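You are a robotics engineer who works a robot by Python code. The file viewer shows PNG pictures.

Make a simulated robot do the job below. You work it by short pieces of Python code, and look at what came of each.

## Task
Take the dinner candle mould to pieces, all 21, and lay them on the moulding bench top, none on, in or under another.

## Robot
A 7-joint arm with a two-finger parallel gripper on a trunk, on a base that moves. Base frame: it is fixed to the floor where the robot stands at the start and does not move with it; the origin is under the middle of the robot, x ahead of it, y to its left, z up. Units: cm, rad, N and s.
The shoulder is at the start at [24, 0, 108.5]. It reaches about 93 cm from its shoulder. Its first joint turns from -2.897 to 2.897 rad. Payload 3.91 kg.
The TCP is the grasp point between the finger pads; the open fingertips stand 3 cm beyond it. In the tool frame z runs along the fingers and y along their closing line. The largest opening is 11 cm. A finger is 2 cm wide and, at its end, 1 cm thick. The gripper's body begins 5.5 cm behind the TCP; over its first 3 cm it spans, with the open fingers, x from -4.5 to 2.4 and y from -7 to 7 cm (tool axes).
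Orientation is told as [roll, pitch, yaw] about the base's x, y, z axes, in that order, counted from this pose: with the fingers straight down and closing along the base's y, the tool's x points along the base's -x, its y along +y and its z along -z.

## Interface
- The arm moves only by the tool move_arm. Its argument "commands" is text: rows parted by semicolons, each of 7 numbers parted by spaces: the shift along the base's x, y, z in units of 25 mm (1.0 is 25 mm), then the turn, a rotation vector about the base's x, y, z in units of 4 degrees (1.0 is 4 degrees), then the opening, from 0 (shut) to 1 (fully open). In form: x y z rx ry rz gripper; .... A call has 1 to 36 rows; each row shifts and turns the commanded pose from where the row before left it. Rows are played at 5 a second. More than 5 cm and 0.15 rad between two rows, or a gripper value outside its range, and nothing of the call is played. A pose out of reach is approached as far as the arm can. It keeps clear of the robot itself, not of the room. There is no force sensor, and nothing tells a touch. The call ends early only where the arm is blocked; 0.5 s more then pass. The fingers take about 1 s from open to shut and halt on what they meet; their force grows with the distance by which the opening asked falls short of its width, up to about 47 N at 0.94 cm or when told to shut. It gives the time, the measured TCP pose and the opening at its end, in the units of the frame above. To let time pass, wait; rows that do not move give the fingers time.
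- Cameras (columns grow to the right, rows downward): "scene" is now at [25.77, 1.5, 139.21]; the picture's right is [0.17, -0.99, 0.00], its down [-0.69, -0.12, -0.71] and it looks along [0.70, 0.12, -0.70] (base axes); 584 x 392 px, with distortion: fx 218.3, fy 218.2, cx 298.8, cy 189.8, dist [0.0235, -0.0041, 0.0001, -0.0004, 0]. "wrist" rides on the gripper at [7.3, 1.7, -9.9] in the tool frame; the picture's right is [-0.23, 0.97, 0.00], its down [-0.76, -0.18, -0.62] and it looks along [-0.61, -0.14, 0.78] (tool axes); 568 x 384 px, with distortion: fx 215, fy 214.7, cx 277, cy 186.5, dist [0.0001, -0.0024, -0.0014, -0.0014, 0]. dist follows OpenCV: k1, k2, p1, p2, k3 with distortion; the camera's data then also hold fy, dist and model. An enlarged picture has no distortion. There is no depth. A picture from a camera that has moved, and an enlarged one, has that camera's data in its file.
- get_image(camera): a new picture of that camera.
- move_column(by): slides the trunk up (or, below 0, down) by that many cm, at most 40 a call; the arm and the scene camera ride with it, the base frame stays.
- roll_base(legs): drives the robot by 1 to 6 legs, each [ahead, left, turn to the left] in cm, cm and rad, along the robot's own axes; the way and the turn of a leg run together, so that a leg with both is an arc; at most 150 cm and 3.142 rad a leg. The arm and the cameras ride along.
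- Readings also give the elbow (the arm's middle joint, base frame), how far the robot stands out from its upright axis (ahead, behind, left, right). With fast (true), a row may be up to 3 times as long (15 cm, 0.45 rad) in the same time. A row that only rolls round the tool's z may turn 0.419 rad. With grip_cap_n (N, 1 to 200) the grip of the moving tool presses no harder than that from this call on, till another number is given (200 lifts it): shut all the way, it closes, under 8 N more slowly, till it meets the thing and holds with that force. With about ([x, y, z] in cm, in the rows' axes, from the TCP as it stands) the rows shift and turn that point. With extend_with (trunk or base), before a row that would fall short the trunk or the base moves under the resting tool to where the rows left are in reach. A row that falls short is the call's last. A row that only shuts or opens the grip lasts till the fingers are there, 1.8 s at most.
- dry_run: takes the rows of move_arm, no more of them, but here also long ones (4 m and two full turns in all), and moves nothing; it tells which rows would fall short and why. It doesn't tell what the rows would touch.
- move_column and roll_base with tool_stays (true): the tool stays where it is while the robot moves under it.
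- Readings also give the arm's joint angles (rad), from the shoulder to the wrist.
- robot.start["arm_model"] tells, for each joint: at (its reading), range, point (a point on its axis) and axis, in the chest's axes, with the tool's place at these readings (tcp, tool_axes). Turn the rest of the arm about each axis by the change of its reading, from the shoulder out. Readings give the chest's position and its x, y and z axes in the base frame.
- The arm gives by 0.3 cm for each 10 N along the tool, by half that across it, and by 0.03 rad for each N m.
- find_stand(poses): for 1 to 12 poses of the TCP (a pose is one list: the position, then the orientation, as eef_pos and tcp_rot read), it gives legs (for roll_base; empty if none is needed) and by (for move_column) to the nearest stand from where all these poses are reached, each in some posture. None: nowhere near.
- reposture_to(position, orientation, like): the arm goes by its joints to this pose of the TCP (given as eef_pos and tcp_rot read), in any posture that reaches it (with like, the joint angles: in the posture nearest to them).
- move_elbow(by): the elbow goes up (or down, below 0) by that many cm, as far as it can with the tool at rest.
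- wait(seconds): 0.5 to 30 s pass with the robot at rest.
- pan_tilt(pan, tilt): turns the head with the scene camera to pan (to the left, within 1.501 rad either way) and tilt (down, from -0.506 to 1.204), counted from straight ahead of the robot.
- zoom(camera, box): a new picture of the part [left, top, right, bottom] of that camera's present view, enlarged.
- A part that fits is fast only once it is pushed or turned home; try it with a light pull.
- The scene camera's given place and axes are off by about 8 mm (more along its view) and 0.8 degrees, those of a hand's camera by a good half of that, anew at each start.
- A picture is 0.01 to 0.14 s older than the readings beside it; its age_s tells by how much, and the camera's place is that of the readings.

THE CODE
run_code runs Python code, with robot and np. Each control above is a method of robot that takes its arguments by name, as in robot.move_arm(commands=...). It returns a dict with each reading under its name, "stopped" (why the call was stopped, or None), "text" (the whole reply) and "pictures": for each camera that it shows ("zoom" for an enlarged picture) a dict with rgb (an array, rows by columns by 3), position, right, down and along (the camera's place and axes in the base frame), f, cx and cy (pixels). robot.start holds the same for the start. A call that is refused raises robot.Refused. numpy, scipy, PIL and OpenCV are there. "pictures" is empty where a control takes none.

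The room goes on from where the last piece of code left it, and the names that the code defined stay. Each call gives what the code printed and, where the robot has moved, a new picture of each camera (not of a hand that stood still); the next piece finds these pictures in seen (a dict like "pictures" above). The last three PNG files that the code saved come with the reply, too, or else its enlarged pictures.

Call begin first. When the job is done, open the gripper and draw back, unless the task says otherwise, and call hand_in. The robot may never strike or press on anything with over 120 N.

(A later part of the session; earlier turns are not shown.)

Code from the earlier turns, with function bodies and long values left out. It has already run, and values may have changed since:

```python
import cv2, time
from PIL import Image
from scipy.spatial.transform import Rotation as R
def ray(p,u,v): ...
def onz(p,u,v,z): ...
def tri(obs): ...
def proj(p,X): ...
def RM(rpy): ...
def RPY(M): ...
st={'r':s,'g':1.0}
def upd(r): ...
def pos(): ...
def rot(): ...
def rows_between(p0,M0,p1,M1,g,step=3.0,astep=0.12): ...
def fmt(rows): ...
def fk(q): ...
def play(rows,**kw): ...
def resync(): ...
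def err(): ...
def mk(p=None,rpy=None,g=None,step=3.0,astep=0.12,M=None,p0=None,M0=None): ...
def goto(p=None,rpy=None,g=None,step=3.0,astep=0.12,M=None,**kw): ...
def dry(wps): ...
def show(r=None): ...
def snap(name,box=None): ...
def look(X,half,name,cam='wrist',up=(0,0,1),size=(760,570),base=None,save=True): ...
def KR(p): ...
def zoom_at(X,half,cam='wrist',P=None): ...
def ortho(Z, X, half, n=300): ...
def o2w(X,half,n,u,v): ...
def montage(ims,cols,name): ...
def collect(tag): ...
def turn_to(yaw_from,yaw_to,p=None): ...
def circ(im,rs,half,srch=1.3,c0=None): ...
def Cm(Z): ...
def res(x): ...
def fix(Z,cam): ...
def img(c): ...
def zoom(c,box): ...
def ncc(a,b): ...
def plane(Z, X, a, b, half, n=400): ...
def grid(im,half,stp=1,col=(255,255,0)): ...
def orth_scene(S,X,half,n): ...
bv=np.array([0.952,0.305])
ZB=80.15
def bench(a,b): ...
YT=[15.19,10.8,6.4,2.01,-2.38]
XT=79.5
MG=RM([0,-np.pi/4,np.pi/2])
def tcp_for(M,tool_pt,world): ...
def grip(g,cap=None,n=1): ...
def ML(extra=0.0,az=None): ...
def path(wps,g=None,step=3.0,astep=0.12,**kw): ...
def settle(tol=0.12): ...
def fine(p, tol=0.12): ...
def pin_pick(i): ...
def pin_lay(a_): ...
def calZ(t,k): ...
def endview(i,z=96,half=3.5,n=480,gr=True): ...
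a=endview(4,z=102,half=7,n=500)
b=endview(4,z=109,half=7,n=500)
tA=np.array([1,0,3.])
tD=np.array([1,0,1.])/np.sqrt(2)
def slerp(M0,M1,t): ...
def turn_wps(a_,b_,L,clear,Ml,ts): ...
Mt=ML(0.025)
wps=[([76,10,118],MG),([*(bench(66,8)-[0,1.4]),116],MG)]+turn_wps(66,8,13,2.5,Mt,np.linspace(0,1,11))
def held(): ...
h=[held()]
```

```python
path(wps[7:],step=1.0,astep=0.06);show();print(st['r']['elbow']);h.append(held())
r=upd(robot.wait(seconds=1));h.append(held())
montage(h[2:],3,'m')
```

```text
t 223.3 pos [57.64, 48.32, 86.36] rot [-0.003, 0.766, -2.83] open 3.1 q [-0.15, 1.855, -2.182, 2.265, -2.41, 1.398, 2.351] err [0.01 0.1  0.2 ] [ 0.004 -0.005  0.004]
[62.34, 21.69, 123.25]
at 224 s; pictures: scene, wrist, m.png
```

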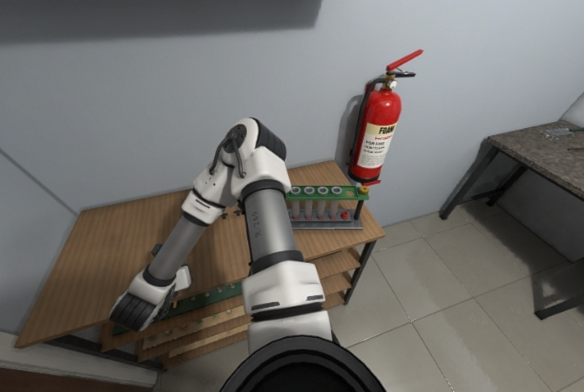

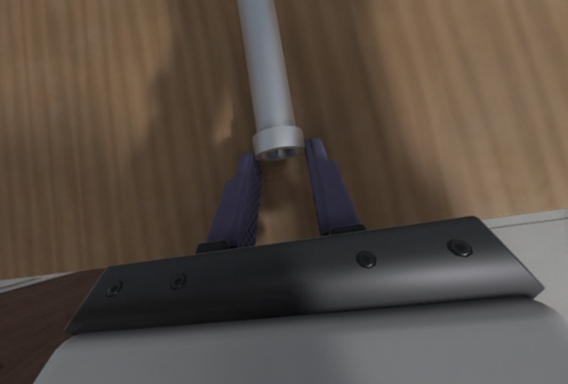

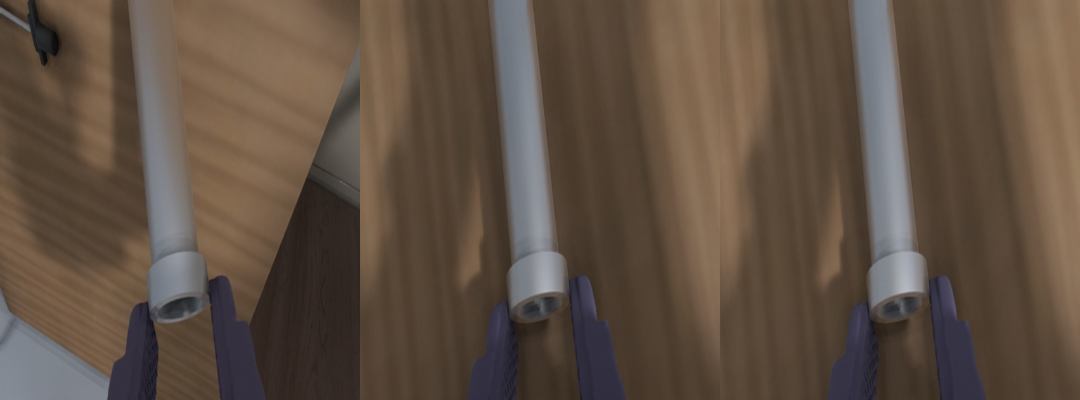

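```python
st['p']=st['p']+[0,0.05,0.15]
def tube_target(a_,b_,h=0): return tcp_for(Mt,tA,[*bench(a_,b_),ZB+1.6+h])
path([(st['p']+[0,0,1.5],None),(tube_target(76,8,4),None,1.5),(tube_target(76,8,0.8),None,0.6)]);show()
h=[held()]
goto(tube_target(76,8,0.2),step=0.2);show();h.append(held())
goto(tube_target(76,8,-0.05),step=0.2);show();h.append(held())
montage(h,3,'m')
```

```text
t 227.4 pos [54.47, 57.72, 83.99] rot [-0.003, 0.764, -2.83] open 3.1 q [-0.367, 1.691, -2.11, 2.005, -2.356, 1.477, 2.276] err [-0.11 -0.02 -0.04] [ 0.003 -0.003  0.004]
t 228.4 pos [54.6, 57.76, 83.36] rot [-0.001, 0.764, -2.83] open 3.1 q [-0.368, 1.679, -2.121, 1.995, -2.367, 1.471, 2.278] err [ 0.02  0.02 -0.07] [ 0.002 -0.003  0.002]
t 229.0 pos [54.55, 57.71, 83.11] rot [-0.001, 0.764, -2.83] open 3.1 q [-0.368, 1.676, -2.122, 1.993, -2.37, 1.471, 2.279] err [-0.03 -0.03 -0.07] [ 0.002 -0.003  0.002]
at 229 s; pictures: scene, wrist, m.png
```

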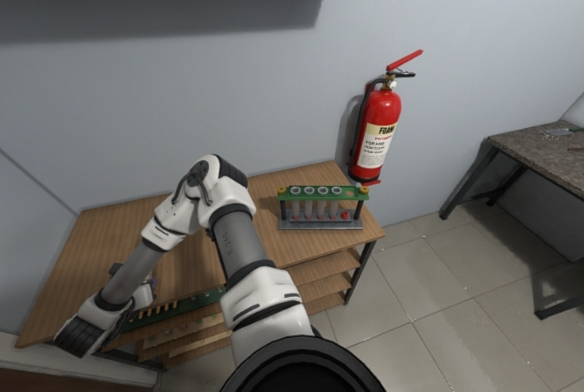

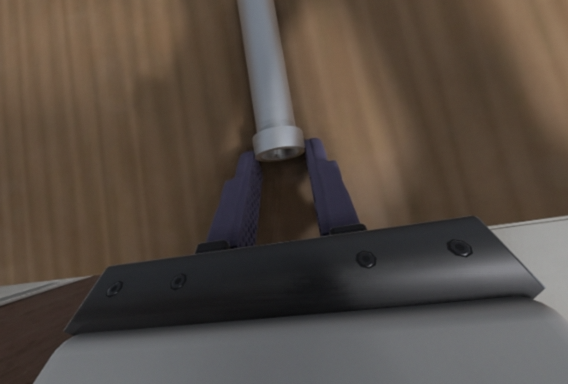

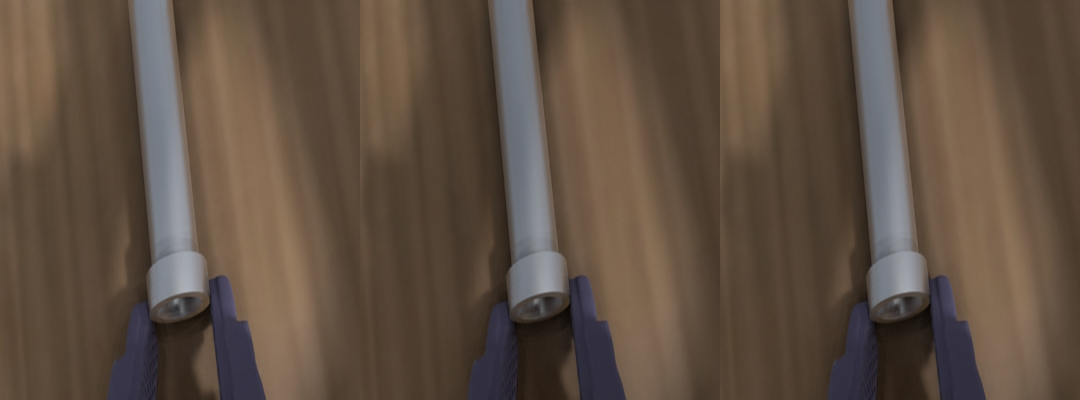

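```python
goto(tube_target(76,8,-0.2),step=0.2);show();h=[held()]
grip(0.33,n=2);show();h.append(held())
r=upd(robot.wait(seconds=1.5));h.append(held())
grip(0.42,n=2);r=upd(robot.wait(seconds=1.5));h.append(held())
montage(h,4,'m')
```

```text
t 229.5 pos [54.56, 57.71, 83.01] rot [-0.001, 0.764, -2.83] open 3.1 q [-0.368, 1.674, -2.124, 1.991, -2.374, 1.471, 2.281] err [-0.02 -0.03 -0.02] [ 0.002 -0.003  0.002]
t 230.3 pos [54.54, 57.7, 83.01] rot [-0.001, 0.764, -2.83] open 3.61 q [-0.37, 1.674, -2.124, 1.991, -2.374, 1.471, 2.281] err [-0.04 -0.04 -0.02] [ 0.002 -0.003  0.002]
at 234 s; pictures: scene, wrist, m.png
```

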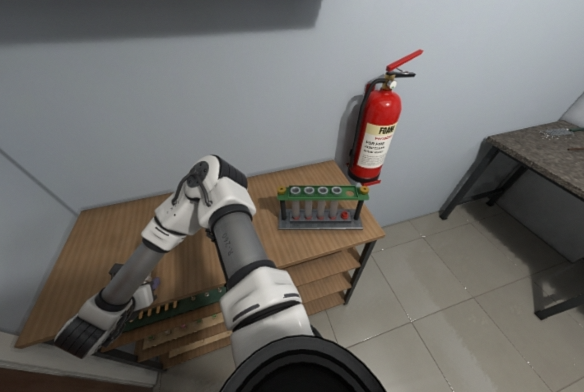

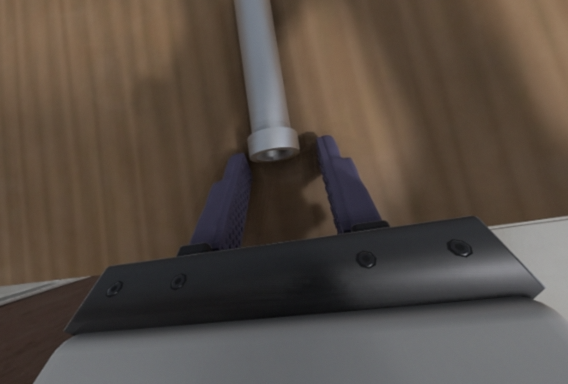

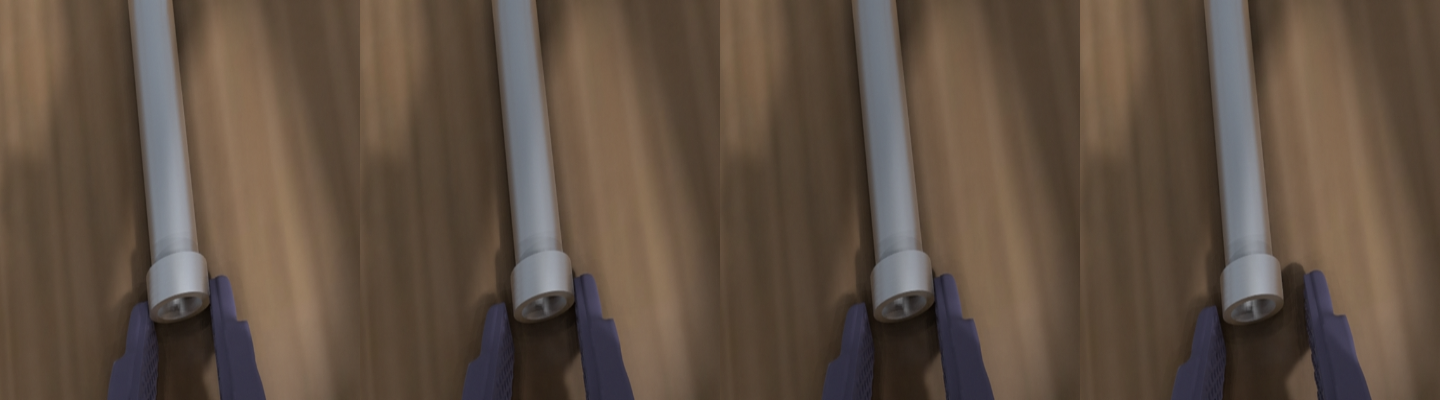

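```python
h=[]
for k in range(6):
    r=upd(robot.wait(seconds=1.0));h.append(held()[200:,:])
montage(h,3,'m')
```

```text
at 240 s; pictures: scene, wrist, m.png
```

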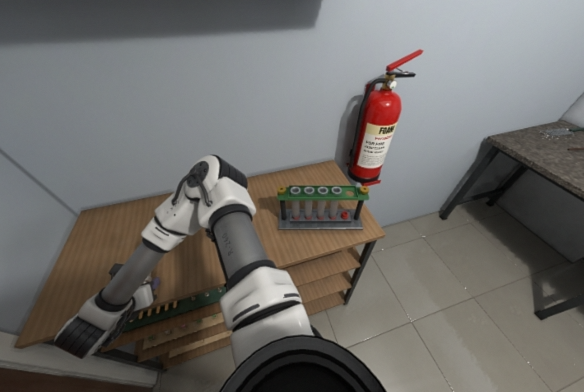

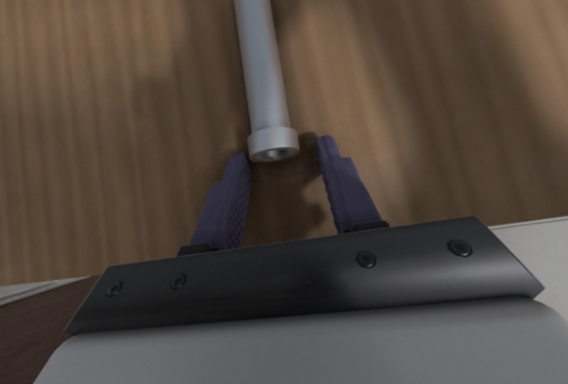

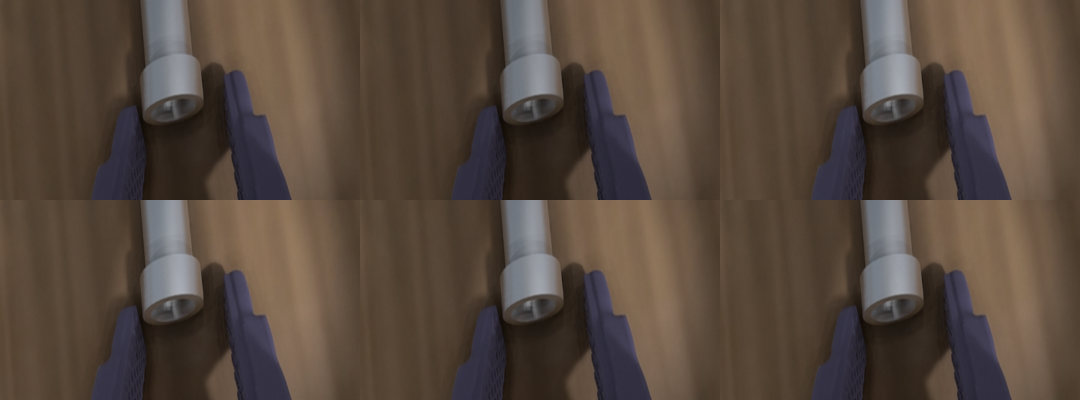

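```python
grip(0.52,n=2);r=upd(robot.wait(seconds=1.0));h=[held()]
path([(st['p']+[-1.0,-0.3,2.5],None,0.8),(st['p']+[-1,-0.3,16],None)]);show()
a=look([*bench(74,18),ZB+1],16,'a1',up=[*bv,0],save=False,size=(533,400))['rgb']
r=upd(robot.wait(seconds=3.0))
b=look([*bench(74,18),ZB+1],16,'a1',up=[*bv,0],save=False,size=(533,400))['rgb']
montage(h+[a,b],3,'m')
```

```text
t 244.3 pos [53.51, 57.52, 99.04] rot [-0.002, 0.761, -2.829] open 5.71 q [-0.25, 1.89, -1.778, 2.126, -2.077, 1.599, 2.11] err [-0.07  0.08  0.01] [ 0.002 -0.     0.004]
at 247 s; pictures: scene, wrist, m.png
```

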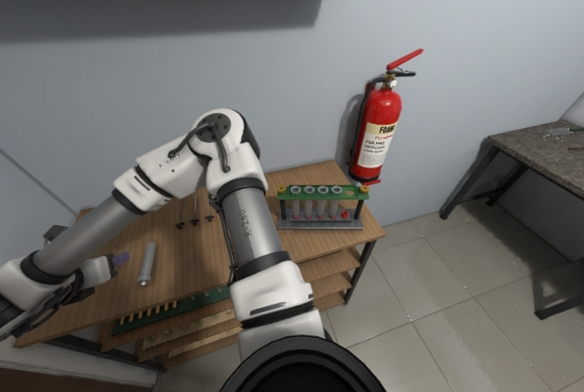

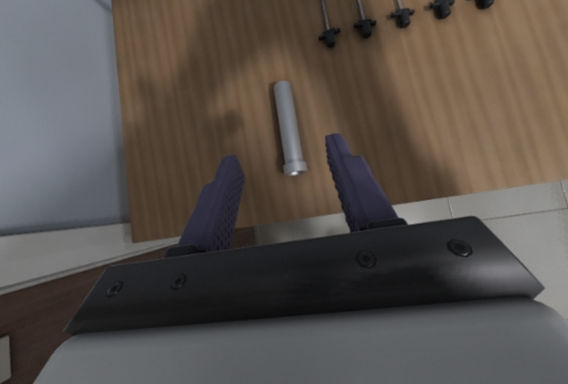

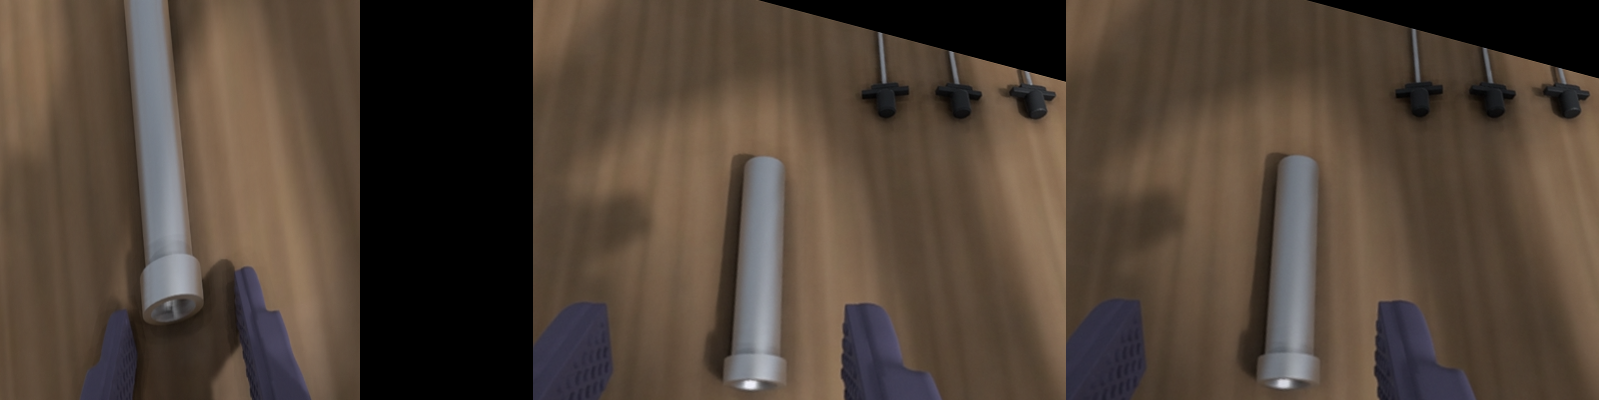

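```python
def tube_approach(i):
    pg=tcp_for(MG,[1,0,3],[XT+0.1,YT[i],95.45])
    wps=[([st['p'][0]+2,st['p'][1]-3,110],None),([76,10,116],MG),(pg+[0,0,8],MG),(pg+[0,0,2.5],MG,1.5)]
    d=dry([(w[0],st['M'] if w[1] is None else w[1]) for w in wps]+[(pg,MG),(pg+[0,0,18],MG)]);assert 'every' in d,d
    path(wps,g=0.38);show();print(st['r']['elbow'])
    st['p']=st['p']+0.5*(pos()-st['p'])
    goto(pg+[0,0,0.3],step=0.7);show()
    return endview(i,n=700)
Image.fromarray(tube_approach(3)).save('m.png')
```

```text
t 254.2 pos [79.47, 0.56, 100.74] rot [-0.006, -0.787, 1.574] open 4.18 q [1.133, 1.194, -1.103, 1.463, -1.243, 1.738, 1.946] err [-0.13 -0.04 -0.04] [ 0.002 -0.004 -0.001]
[45.2, -15.85, 102.94]
t 255.5 pos [79.37, 0.57, 98.42] rot [-0.006, -0.787, 1.574] open 4.18 q [1.141, 1.166, -1.127, 1.457, -1.267, 1.724, 1.915] err [-0.23 -0.03 -0.16] [ 0.002 -0.004 -0.001]
at 255 s; pictures: scene, wrist, m.png
```

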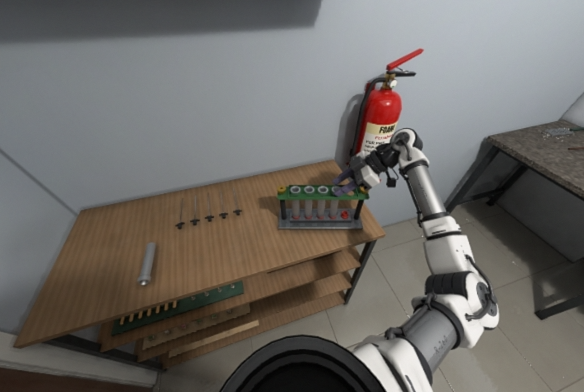

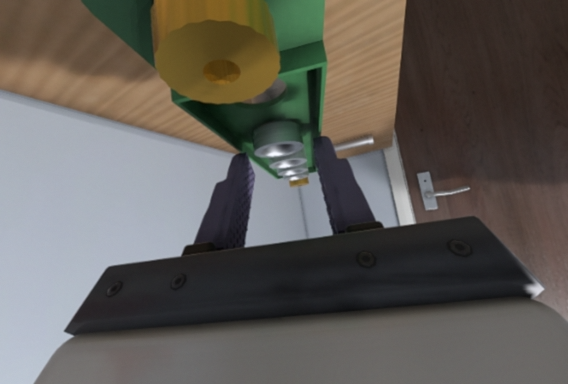

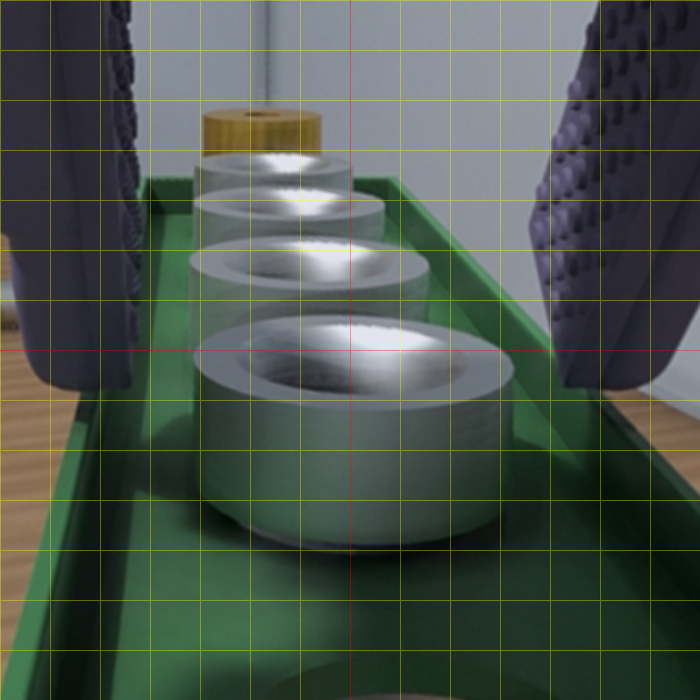

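```python
def tube_pull(i,dx,dz):
    goto(st['p']+[dx,0,dz],step=0.2);show()
    a=endview(i,n=400)
    o=grip(0,200,2);assert 2.9<o<3.3,o
    goto(st['p']+[0,0,3.0],step=0.3);show()
    b=endview(i,z=98,n=400)
    c=look([XT+1.3,YT[i]+1,85],6,'a2',cam='scene',save=False,size=(400,400))['rgb']
    assert 2.9<st['r']['opening']<3.3
    goto(st['p']+[0,0,15],step=0.7);show()
    d=look([XT+1.3,YT[i],99],18,'a2',cam='scene',save=False,size=(400,400))['rgb']
    return [a,b,c,d]
def tube_lay(a_,b_=8):
    assert 2.9<st['r']['opening']<3.3
    M1=slerp(MG,Mt,0.15)
    wps=[([76,16,118],MG),(tcp_for(M1,tA,[*bench(a_,b_),114]),M1)]+turn_wps(a_,b_,13,4,Mt,np.linspace(0.2,1,9))
    d=dry(wps+[(tube_target(a_,b_),Mt)]);assert 'every' in d,d
    path(wps[:3],step=2.0);show();print(st['r']['elbow'])
    path(wps[3:],step=1.2,astep=0.08);show();print(st['r']['elbow'])
    assert 2.9<st['r']['opening']<3.3
    h=[held()]
    goto(tube_target(a_,b_,0.8),step=0.7);st['p']=st['p']+0.5*(pos()-st['p'])
    goto(tube_target(a_,b_,-0.2),step=0.2);show()
    grip(0.33,n=3);upd(robot.wait(seconds=1));grip(0.42,n=2);upd(robot.wait(seconds=1.5));h.append(held())
    grip(0.47,n=2)
    path([(st['p']+[-1.0,-0.3,2.5],None,0.8),(st['p']+[-1,-0.3,16],None)])
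    h.append(look([*bench(a_+3,17),ZB+1],16,'a1',up=[*bv,0],save=False,size=(400,400))['rgb'])
    return h
montage(tube_pull(3,0.08,-0.4),4,'m')
```

```text
t 256.2 pos [79.68, 0.44, 98.32] rot [-0.005, -0.785, 1.572] open 4.2 q [1.138, 1.164, -1.129, 1.45, -1.271, 1.723, 1.909] err [-0.   -0.16  0.14] [-0.    -0.004 -0.002]
t 259.7 pos [79.69, 0.5, 101.05] rot [-0.003, -0.787, 1.573] open 3.08 q [1.127, 1.208, -1.101, 1.449, -1.23, 1.742, 1.943] err [ 0.01 -0.1  -0.13] [ 0.002 -0.002  0.   ]
t 264.6 pos [79.43, 0.41, 116.21] rot [-0.005, -0.785, 1.574] open 3.07 q [1.096, 1.478, -1.044, 1.372, -1.0, 1.782, 2.053] err [-0.25 -0.19  0.03] [-0.    -0.004 -0.   ]
at 265 s; pictures: scene, wrist, m.png
```

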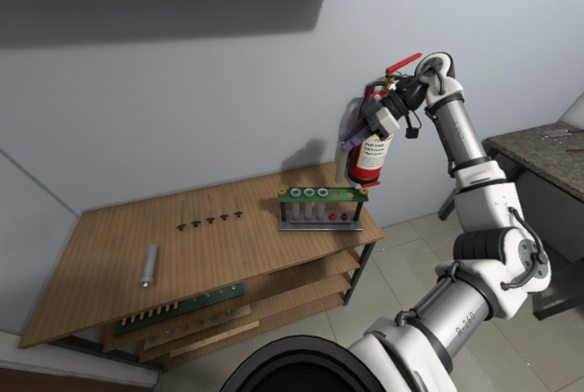

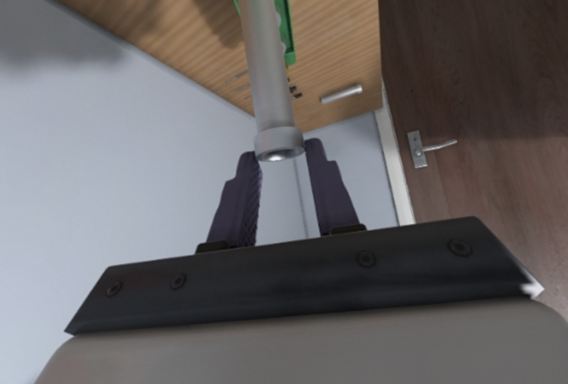

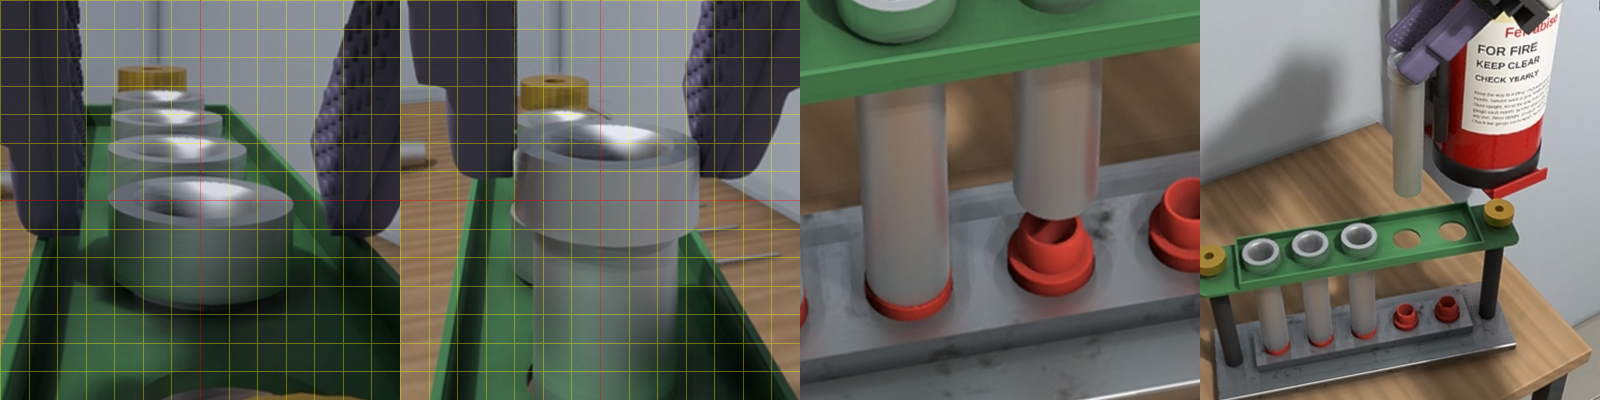

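```python
montage(tube_lay(69.5),3,'m0')
def tube_approach(i,hh=0.3):
    pg=tcp_for(MG,[1,0,3],[XT+0.1,YT[i],95.45])
    wps=[([st['p'][0]+2,st['p'][1]-3,110],None),([76,10,116],MG),(pg+[0,0,8],MG),(pg+[0,0,2.5],MG,1.5)]
    d=dry([(w[0],st['M'] if w[1] is None else w[1]) for w in wps]+[(pg,MG),(pg+[0,0,18],MG)]);assert 'every' in d,d
    path(wps,g=0.38);show();print(st['r']['elbow'])
    st['p']=st['p']+0.5*(pos()-st['p'])
    goto(pg+[0,0,hh],step=0.7);show()
    return endview(i,n=700)
Image.fromarray(tube_approach(2,0.9)).save('m.png')
look([XT,-6,98],8,'a2',cam='scene')
```

```text
t 272.3 pos [58.55, 51.5, 101.09] rot [-0.284, -0.519, 2.041] open 3.07 q [0.307, 2.15, -1.82, 2.168, -1.379, 0.501, 3.009] err [-0.17 -0.03  0.02] [0.001 0.    0.003]
[58.03, 7.64, 134.13]
t 277.4 pos [56.51, 51.55, 87.64] rot [0.004, 0.762, -2.824] open 3.07 q [-0.222, 1.866, -2.128, 2.206, -2.316, 1.415, 2.32] err [-0.05 -0.   -0.02] [-0.002 -0.002  0.005]
[61.44, 24.29, 123.52]
t 280.4 pos [56.34, 51.39, 83.08] rot [0.003, 0.762, -2.827] open 3.07 q [-0.26, 1.768, -2.215, 2.154, -2.417, 1.419, 2.367] err [-0.22 -0.16  0.05] [-0.002 -0.002  0.002]
t 294.7 pos [79.61, 5.21, 100.66] rot [-0.011, -0.784, 1.577] open 4.17 q [1.122, 1.204, -1.166, 1.553, -1.227, 1.639, 2.019] err [ 0.01  0.22 -0.12] [-0.001 -0.008 -0.002]
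[45.87, -15.58, 103.59]
t 295.7 pos [79.49, 4.86, 99.32] rot [-0.011, -0.784, 1.577] open 4.17 q [1.131, 1.189, -1.183, 1.548, -1.241, 1.632, 1.998] err [-0.11 -0.13  0.14] [-0.001 -0.008 -0.002]
at 296 s; pictures: scene, wrist, m0.png, m.png, a2.png
```

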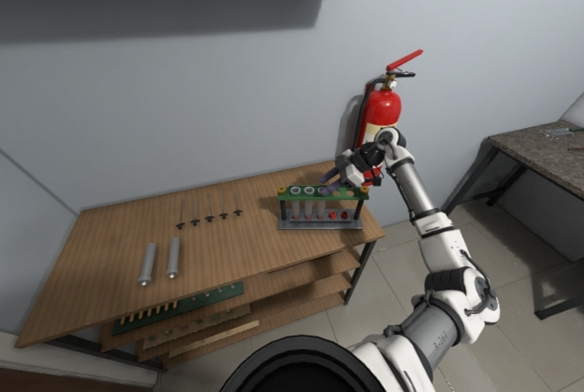

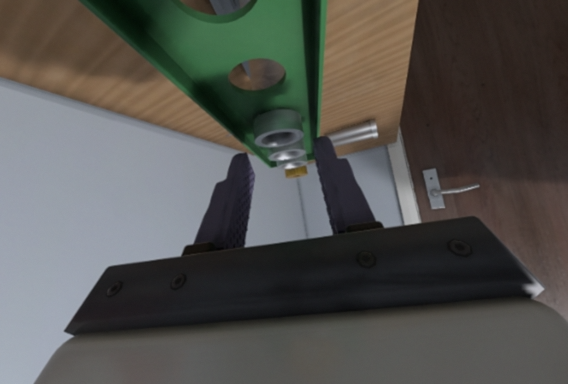

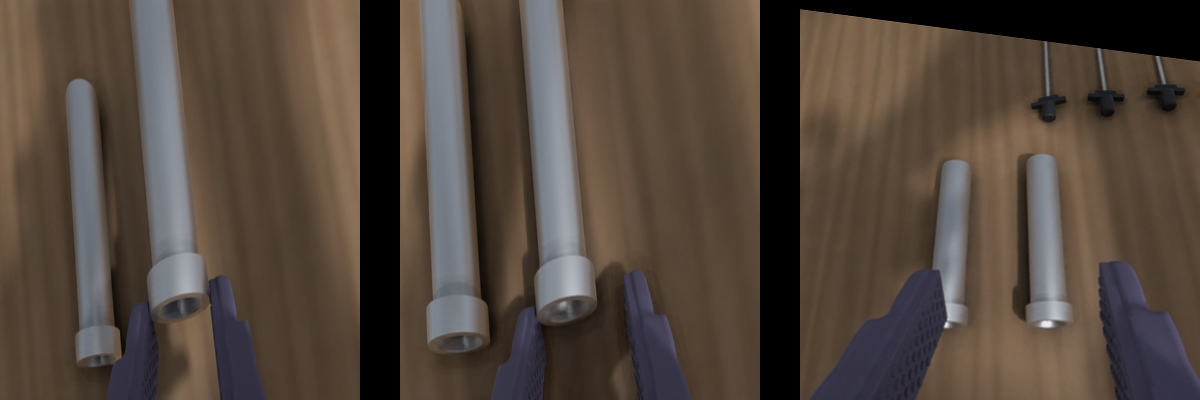

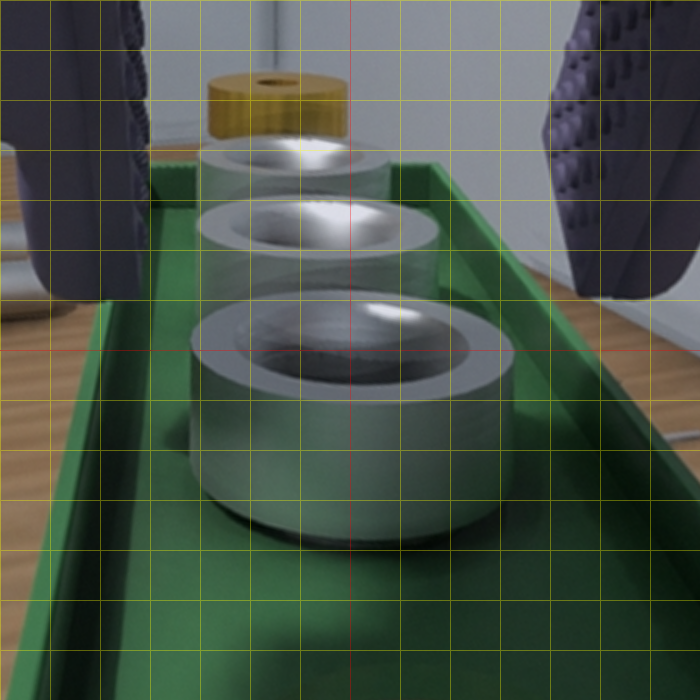

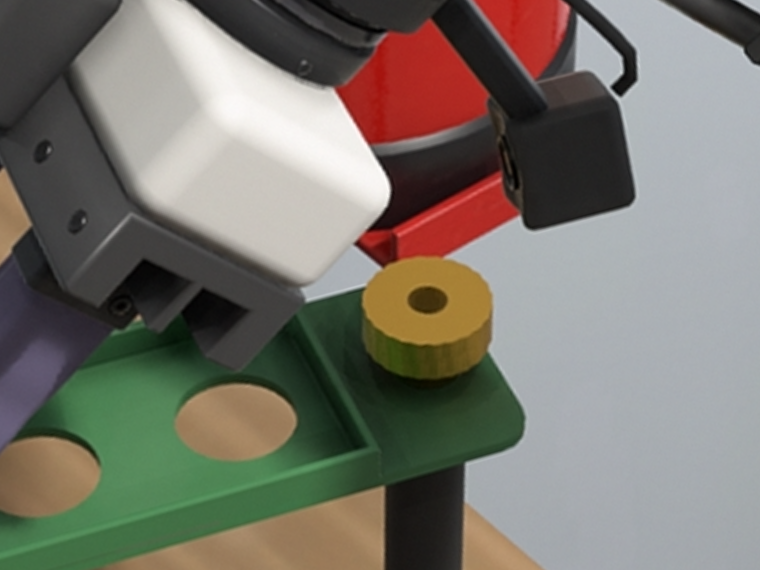

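```python
goto(st['p']+[0,0.08,-0.6],step=0.3)
montage(tube_pull(2,-0.05,-0.65),4,'m')
```

```text
t 297.5 pos [79.4, 4.97, 98.32] rot [-0.011, -0.784, 1.577] open 4.2 q [1.138, 1.173, -1.196, 1.552, -1.253, 1.623, 1.986] err [-0.15 -0.1   0.39] [-0.001 -0.008 -0.002]
t 300.9 pos [79.41, 5.1, 101.01] rot [-0.004, -0.785, 1.575] open 3.08 q [1.117, 1.203, -1.152, 1.546, -1.227, 1.656, 2.025] err [-0.14  0.03  0.08] [-0.    -0.003  0.001]
t 305.6 pos [79.54, 5.05, 116.01] rot [-0.002, -0.785, 1.572] open 3.08 q [1.037, 1.44, -0.99, 1.452, -1.045, 1.759, 2.169] err [-0.01 -0.02  0.08] [-0.    -0.001 -0.   ]
at 306 s; pictures: scene, wrist, m.png
```

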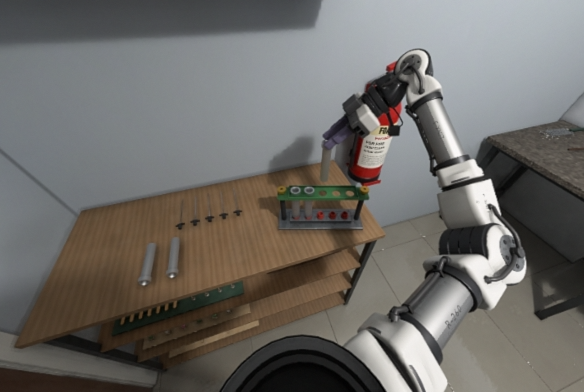

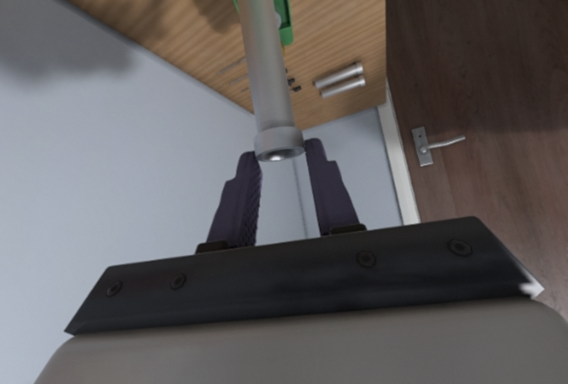

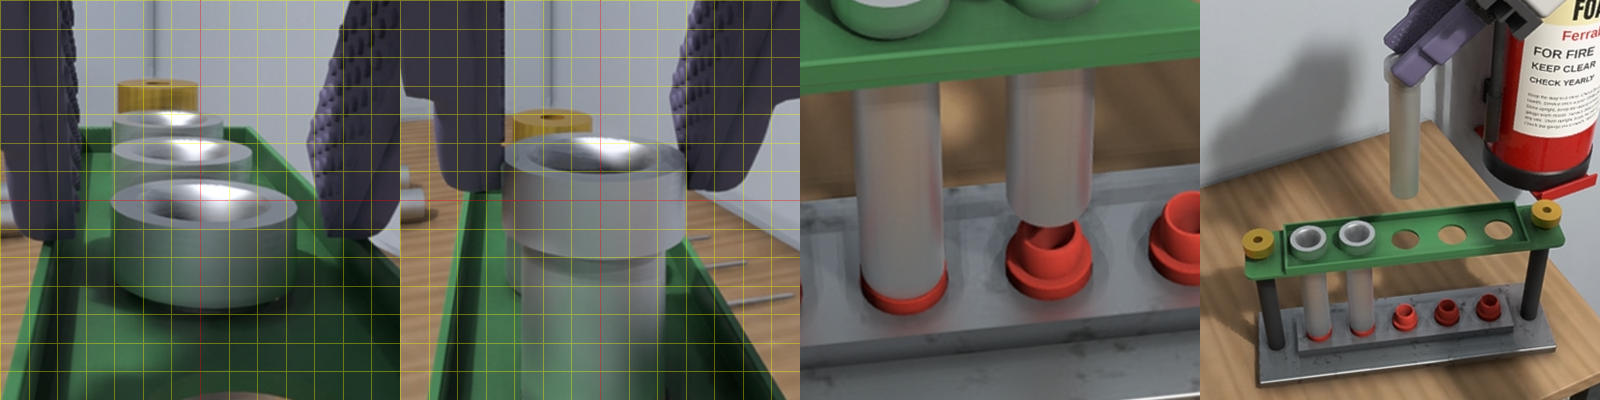

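```python
def tube_lay(a_,b_=8):
    assert 2.9<st['r']['opening']<3.3
    M1=slerp(MG,Mt,0.3)
    wps=[([76,16,118],MG),(tcp_for(M1,tA,[*bench(a_,b_+2),114]),M1)]+turn_wps(a_,b_,13,4,Mt,np.linspace(0.4,1,7))
    d=dry(wps+[(tube_target(a_,b_),Mt)]);assert 'every' in d,d
    path(wps[:3],step=2.0,astep=0.08);show();print(st['r']['elbow'])
    path(wps[3:],step=1.2,astep=0.08);show();print(st['r']['elbow'])
    assert 2.9<st['r']['opening']<3.3
    h=[held()]
    goto(tube_target(a_,b_,0.8),step=0.7);st['p']=st['p']+0.5*(pos()-st['p'])
    goto(tube_target(a_,b_,-0.2),step=0.2);show()
    grip(0.33,n=3);upd(robot.wait(seconds=1));grip(0.42,n=2);upd(robot.wait(seconds=1.5));h.append(held())
    grip(0.47,n=2)
    path([(st['p']+[-1.0,-0.3,2.5],None,0.8),(st['p']+[-1,-0.3,16],None)])
    h.append(look([*bench(a_+3,17),ZB+1],16,'a1',up=[*bv,0],save=False,size=(400,400))['rgb'])
    return h
montage(tube_lay(63),3,'m0')
Image.fromarray(tube_approach(1,0.4)).save('m.png')
```

```text
t 312.7 pos [59.71, 45.34, 99.09] rot [-0.403, -0.192, 2.373] open 3.08 q [0.45, 1.635, -1.522, 2.262, -1.751, 1.204, 2.67] err [-0.35 -0.38  0.3 ] [ 0.009 -0.     0.002]
[61.82, 1.28, 117.71]
t 316.7 pos [58.37, 45.19, 87.88] rot [-0.005, 0.759, -2.825] open 3.08 q [0.005, 1.82, -2.117, 2.351, -2.461, 1.435, 2.265] err [-0.17 -0.17  0.22] [0.003 0.002 0.01 ]
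[63.66, 16.9, 121.95]
t 319.6 pos [58.48, 45.34, 83.19] rot [-0.006, 0.761, -2.828] open 3.08 q [-0.033, 1.716, -2.208, 2.281, -2.573, 1.442, 2.292] err [-0.06 -0.02  0.16] [0.004 0.001 0.008]
t 333.9 pos [79.7, 9.39, 100.68] rot [-0.007, -0.783, 1.573] open 4.19 q [1.094, 1.241, -1.216, 1.614, -1.203, 1.55, 2.094] err [ 0.1  0.  -0.1] [-0.002 -0.005 -0.003]
[46.9, -15.16, 104.04]
t 335.0 pos [79.5, 9.37, 98.51] rot [-0.009, -0.781, 1.573] open 4.19 q [1.112, 1.21, -1.246, 1.621, -1.227, 1.534, 2.07] err [-0.1  -0.02 -0.17] [-0.004 -0.006 -0.004]
at 335 s; pictures: scene, wrist, m0.png, m.png
```

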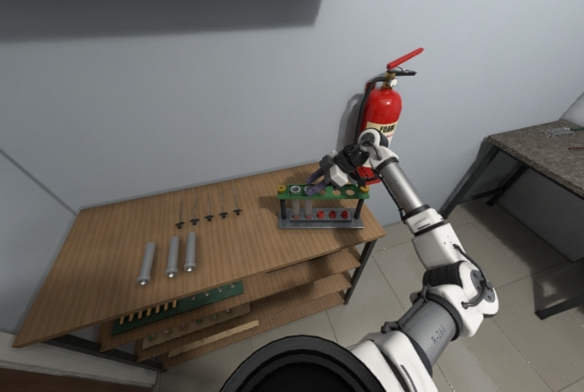

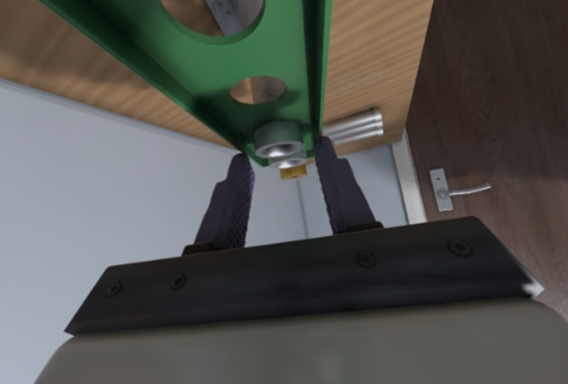

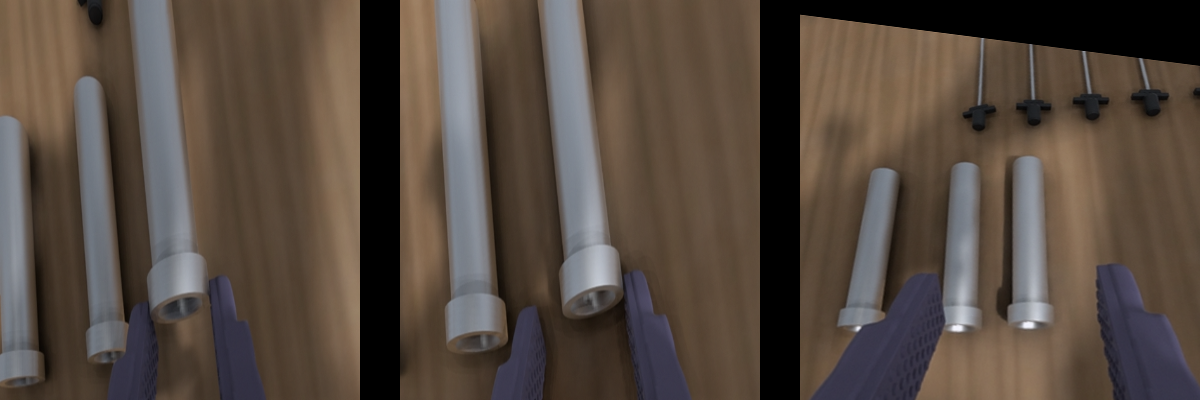

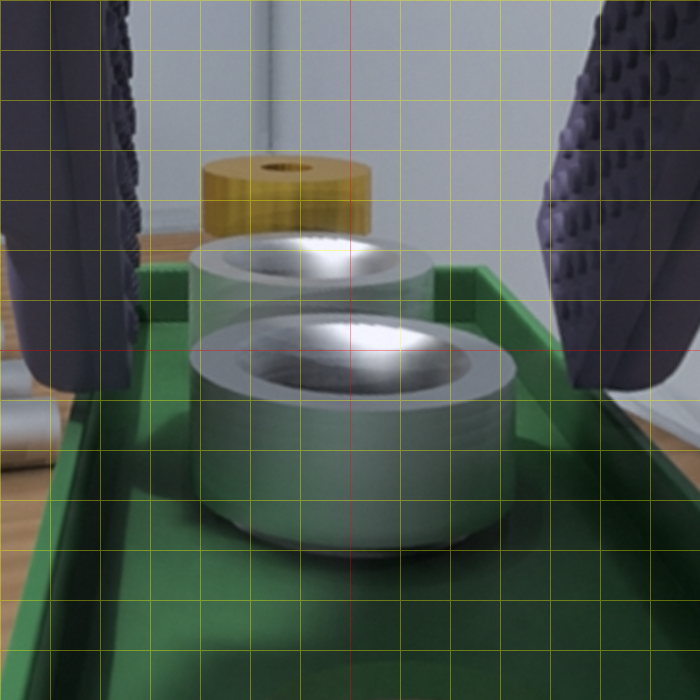

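```python
montage(tube_pull(1,0.02,-0.42),4,'m')
```

```text
t 335.9 pos [79.7, 9.23, 98.38] rot [-0.008, -0.781, 1.571] open 4.19 q [1.108, 1.21, -1.248, 1.616, -1.229, 1.532, 2.066] err [ 0.08 -0.16  0.12] [-0.004 -0.006 -0.005]
t 339.4 pos [79.56, 9.22, 101.38] rot [-0.008, -0.781, 1.571] open 3.11 q [1.094, 1.244, -1.201, 1.621, -1.201, 1.56, 2.108] err [-0.06 -0.17  0.12] [-0.004 -0.006 -0.005]
t 344.1 pos [79.44, 9.22, 116.21] rot [-0.008, -0.781, 1.571] open 3.11 q [1.014, 1.484, -1.026, 1.515, -1.014, 1.67, 2.243] err [-0.18 -0.17 -0.05] [-0.004 -0.006 -0.005]
at 344 s; pictures: scene, wrist, m.png
```

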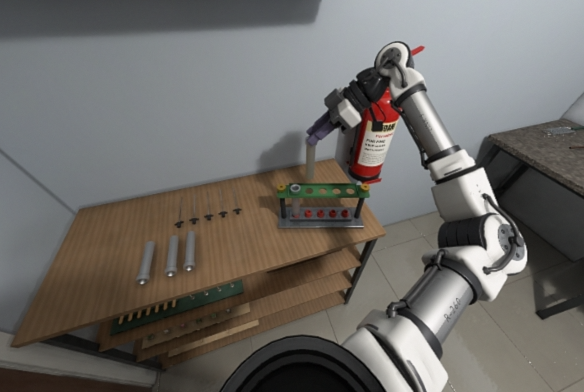

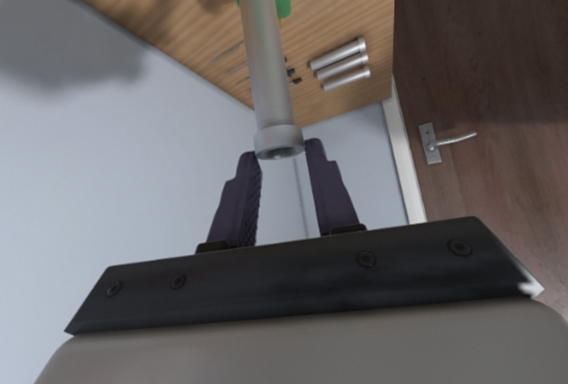

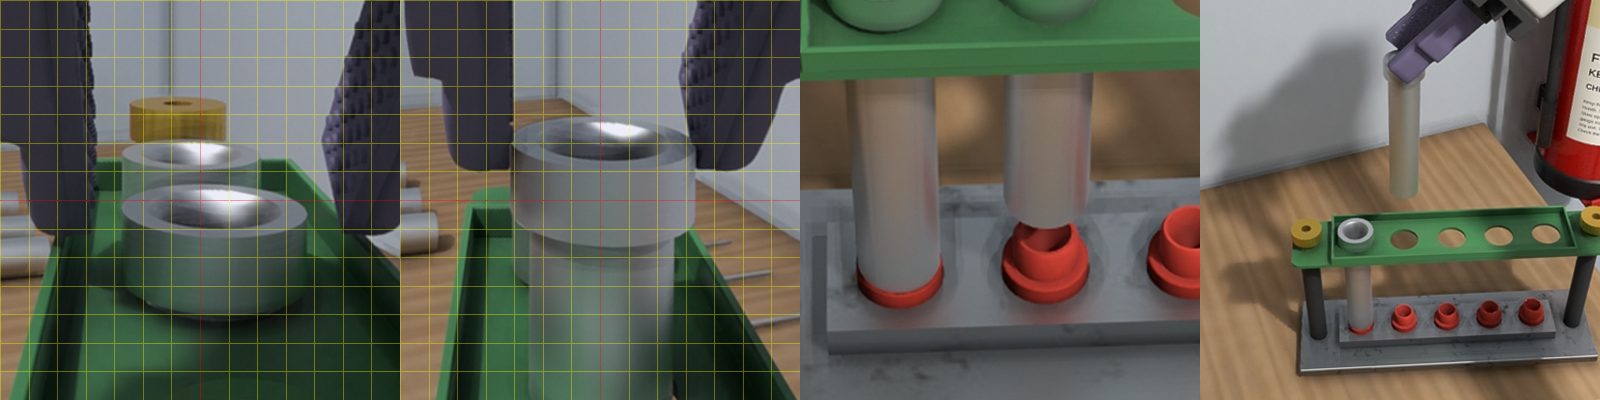

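```python
montage(tube_lay(56.3),3,'m0')
Image.fromarray(tube_approach(0,0.4)).save('m.png')
```

```text
t 350.1 pos [61.82, 39.3, 98.98] rot [-0.404, -0.189, 2.372] open 3.11 q [0.648, 1.618, -1.484, 2.313, -1.679, 1.206, 2.512] err [-0.28 -0.04  0.19] [ 0.008 -0.003  0.001]
[58.83, -5.2, 116.0]
t 354.0 pos [60.45, 38.97, 87.7] rot [-0.005, 0.765, -2.834] open 3.11 q [0.264, 1.801, -2.086, 2.468, -2.562, 1.419, 2.147] err [-0.14 -0.02  0.04] [ 0.005 -0.003  0.001]
[63.09, 7.77, 120.51]
t 357.1 pos [60.64, 38.9, 83.15] rot [-0.008, 0.765, -2.832] open 3.11 q [0.216, 1.721, -2.206, 2.41, -2.684, 1.422, 2.194] err [ 0.05 -0.09  0.12] [ 0.007 -0.003  0.005]
t 371.7 pos [79.61, 13.72, 100.99] rot [-0.004, -0.782, 1.573] open 4.16 q [1.077, 1.312, -1.321, 1.674, -1.15, 1.412, 2.14] err [ 0.01 -0.06  0.21] [-0.003 -0.003 -0.001]
[47.71, -15.54, 106.65]
t 372.9 pos [79.55, 13.75, 98.66] rot [-0.003, -0.782, 1.573] open 4.16 q [1.084, 1.283, -1.353, 1.67, -1.175, 1.393, 2.114] err [-0.05 -0.03 -0.02] [-0.003 -0.002  0.   ]
at 373 s; pictures: scene, wrist, m0.png, m.png
```

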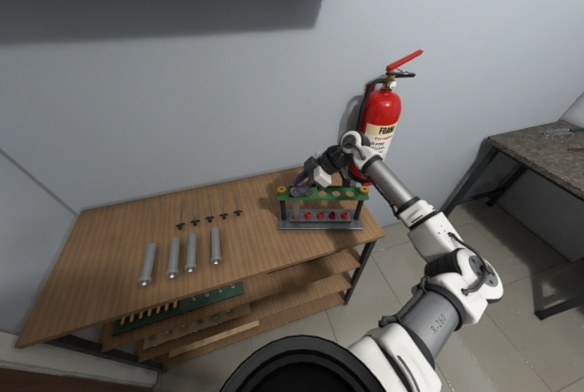

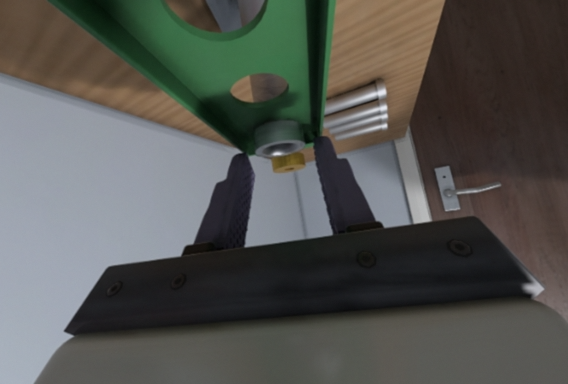

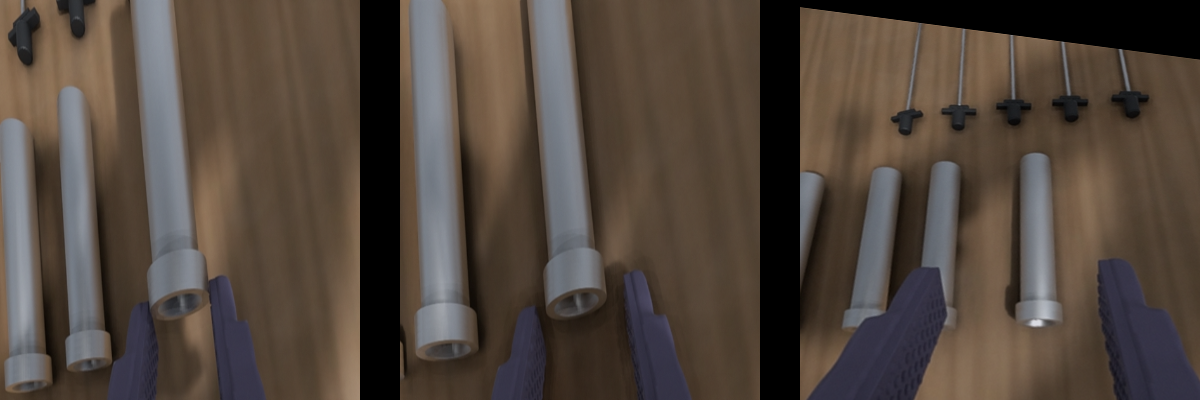

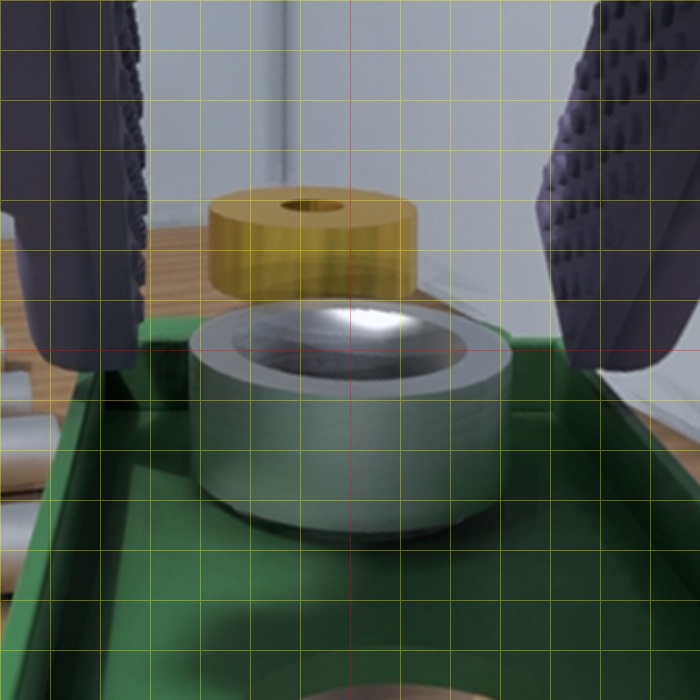

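```python
montage(tube_pull(0,0.0,-0.55),4,'m')
```

```text
t 373.6 pos [79.59, 13.58, 98.18] rot [-0.004, -0.781, 1.577] open 4.16 q [1.086, 1.278, -1.358, 1.667, -1.178, 1.391, 2.105] err [-0.01 -0.2   0.05] [-0.004 -0.003  0.003]
t 376.9 pos [79.69, 13.69, 101.1] rot [-0.002, -0.787, 1.573] open 3.09 q [1.077, 1.318, -1.323, 1.667, -1.138, 1.41, 2.133] err [ 0.09 -0.09 -0.03] [ 0.002 -0.001  0.001]
t 382.4 pos [79.66, 13.76, 116.1] rot [-0.001, -0.779, 1.574] open 3.09 q [1.007, 1.557, -1.138, 1.571, -0.946, 1.531, 2.258] err [ 0.06 -0.02 -0.03] [-0.006 -0.001  0.002]
at 382 s; pictures: scene, wrist, m.png
```

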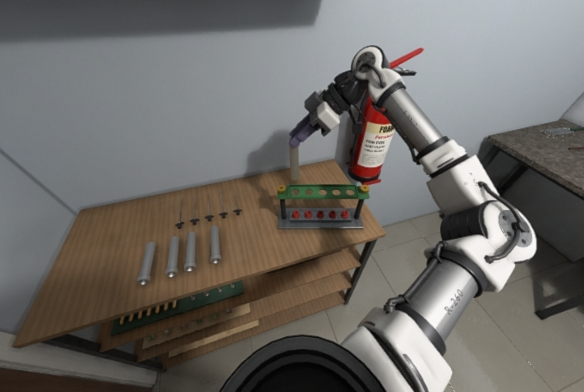

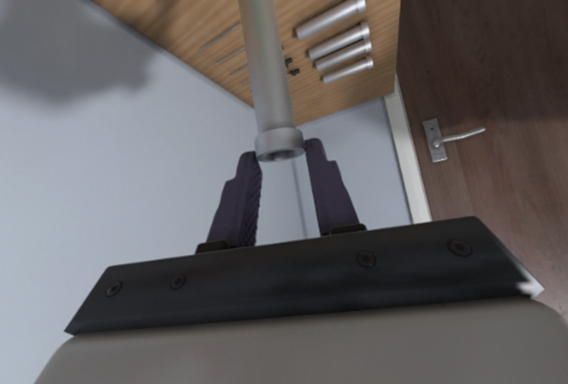

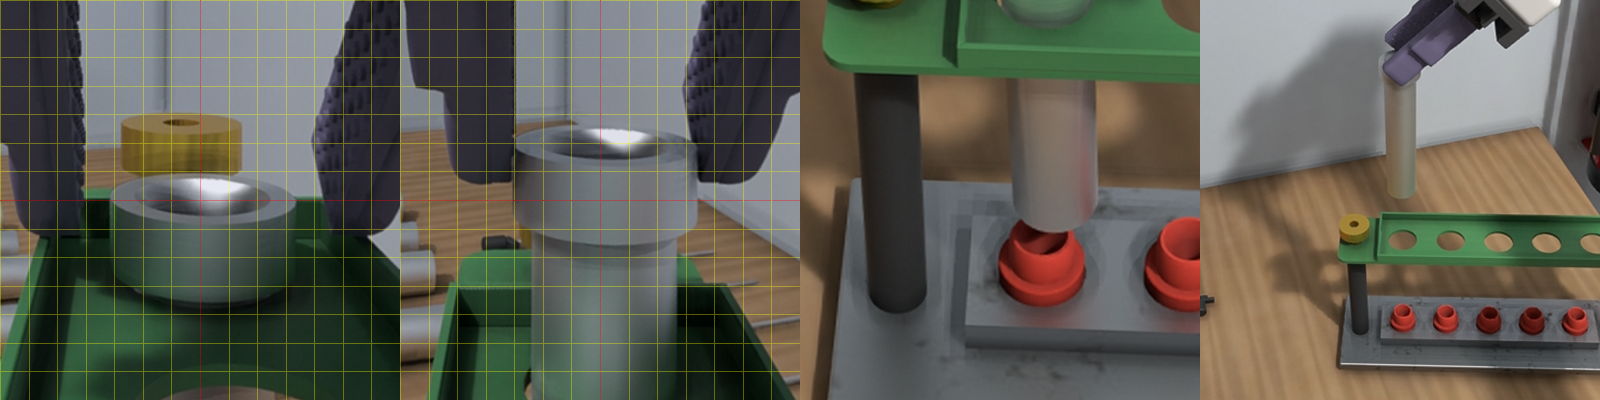

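```python
_tw=turn_wps
def turn_wps(a_,b_,L,clear,Ml,ts): return _tw(a_,b_,L,clear+2.5,Ml,ts)
montage(tube_lay(83.5),3,'m0')
turn_wps=_tw
```

```text
t 391.4 pos [53.79, 65.17, 101.23] rot [-0.405, -0.177, 2.375] open 3.09 q [-0.166, 1.834, -1.639, 1.84, -1.667, 1.14, 2.88] err [-0.01 -0.06 -0.06] [ 0.    -0.012  0.004]
[61.8, 22.91, 123.75]
t 395.5 pos [52.27, 64.72, 90.24] rot [-0.002, 0.762, -2.824] open 3.09 q [-0.546, 1.873, -2.079, 1.859, -2.096, 1.407, 2.222] err [-0.02 -0.16  0.08] [ 0.002 -0.001  0.009]
[56.19, 34.7, 123.37]
t 398.8 pos [52.31, 65.05, 83.22] rot [-0.002, 0.772, -2.829] open 3.09 q [-0.597, 1.738, -2.166, 1.784, -2.215, 1.391, 2.285] err [0.02 0.17 0.19] [ 0.005 -0.011  0.004]
at 407 s; pictures: scene, wrist, m0.png
```

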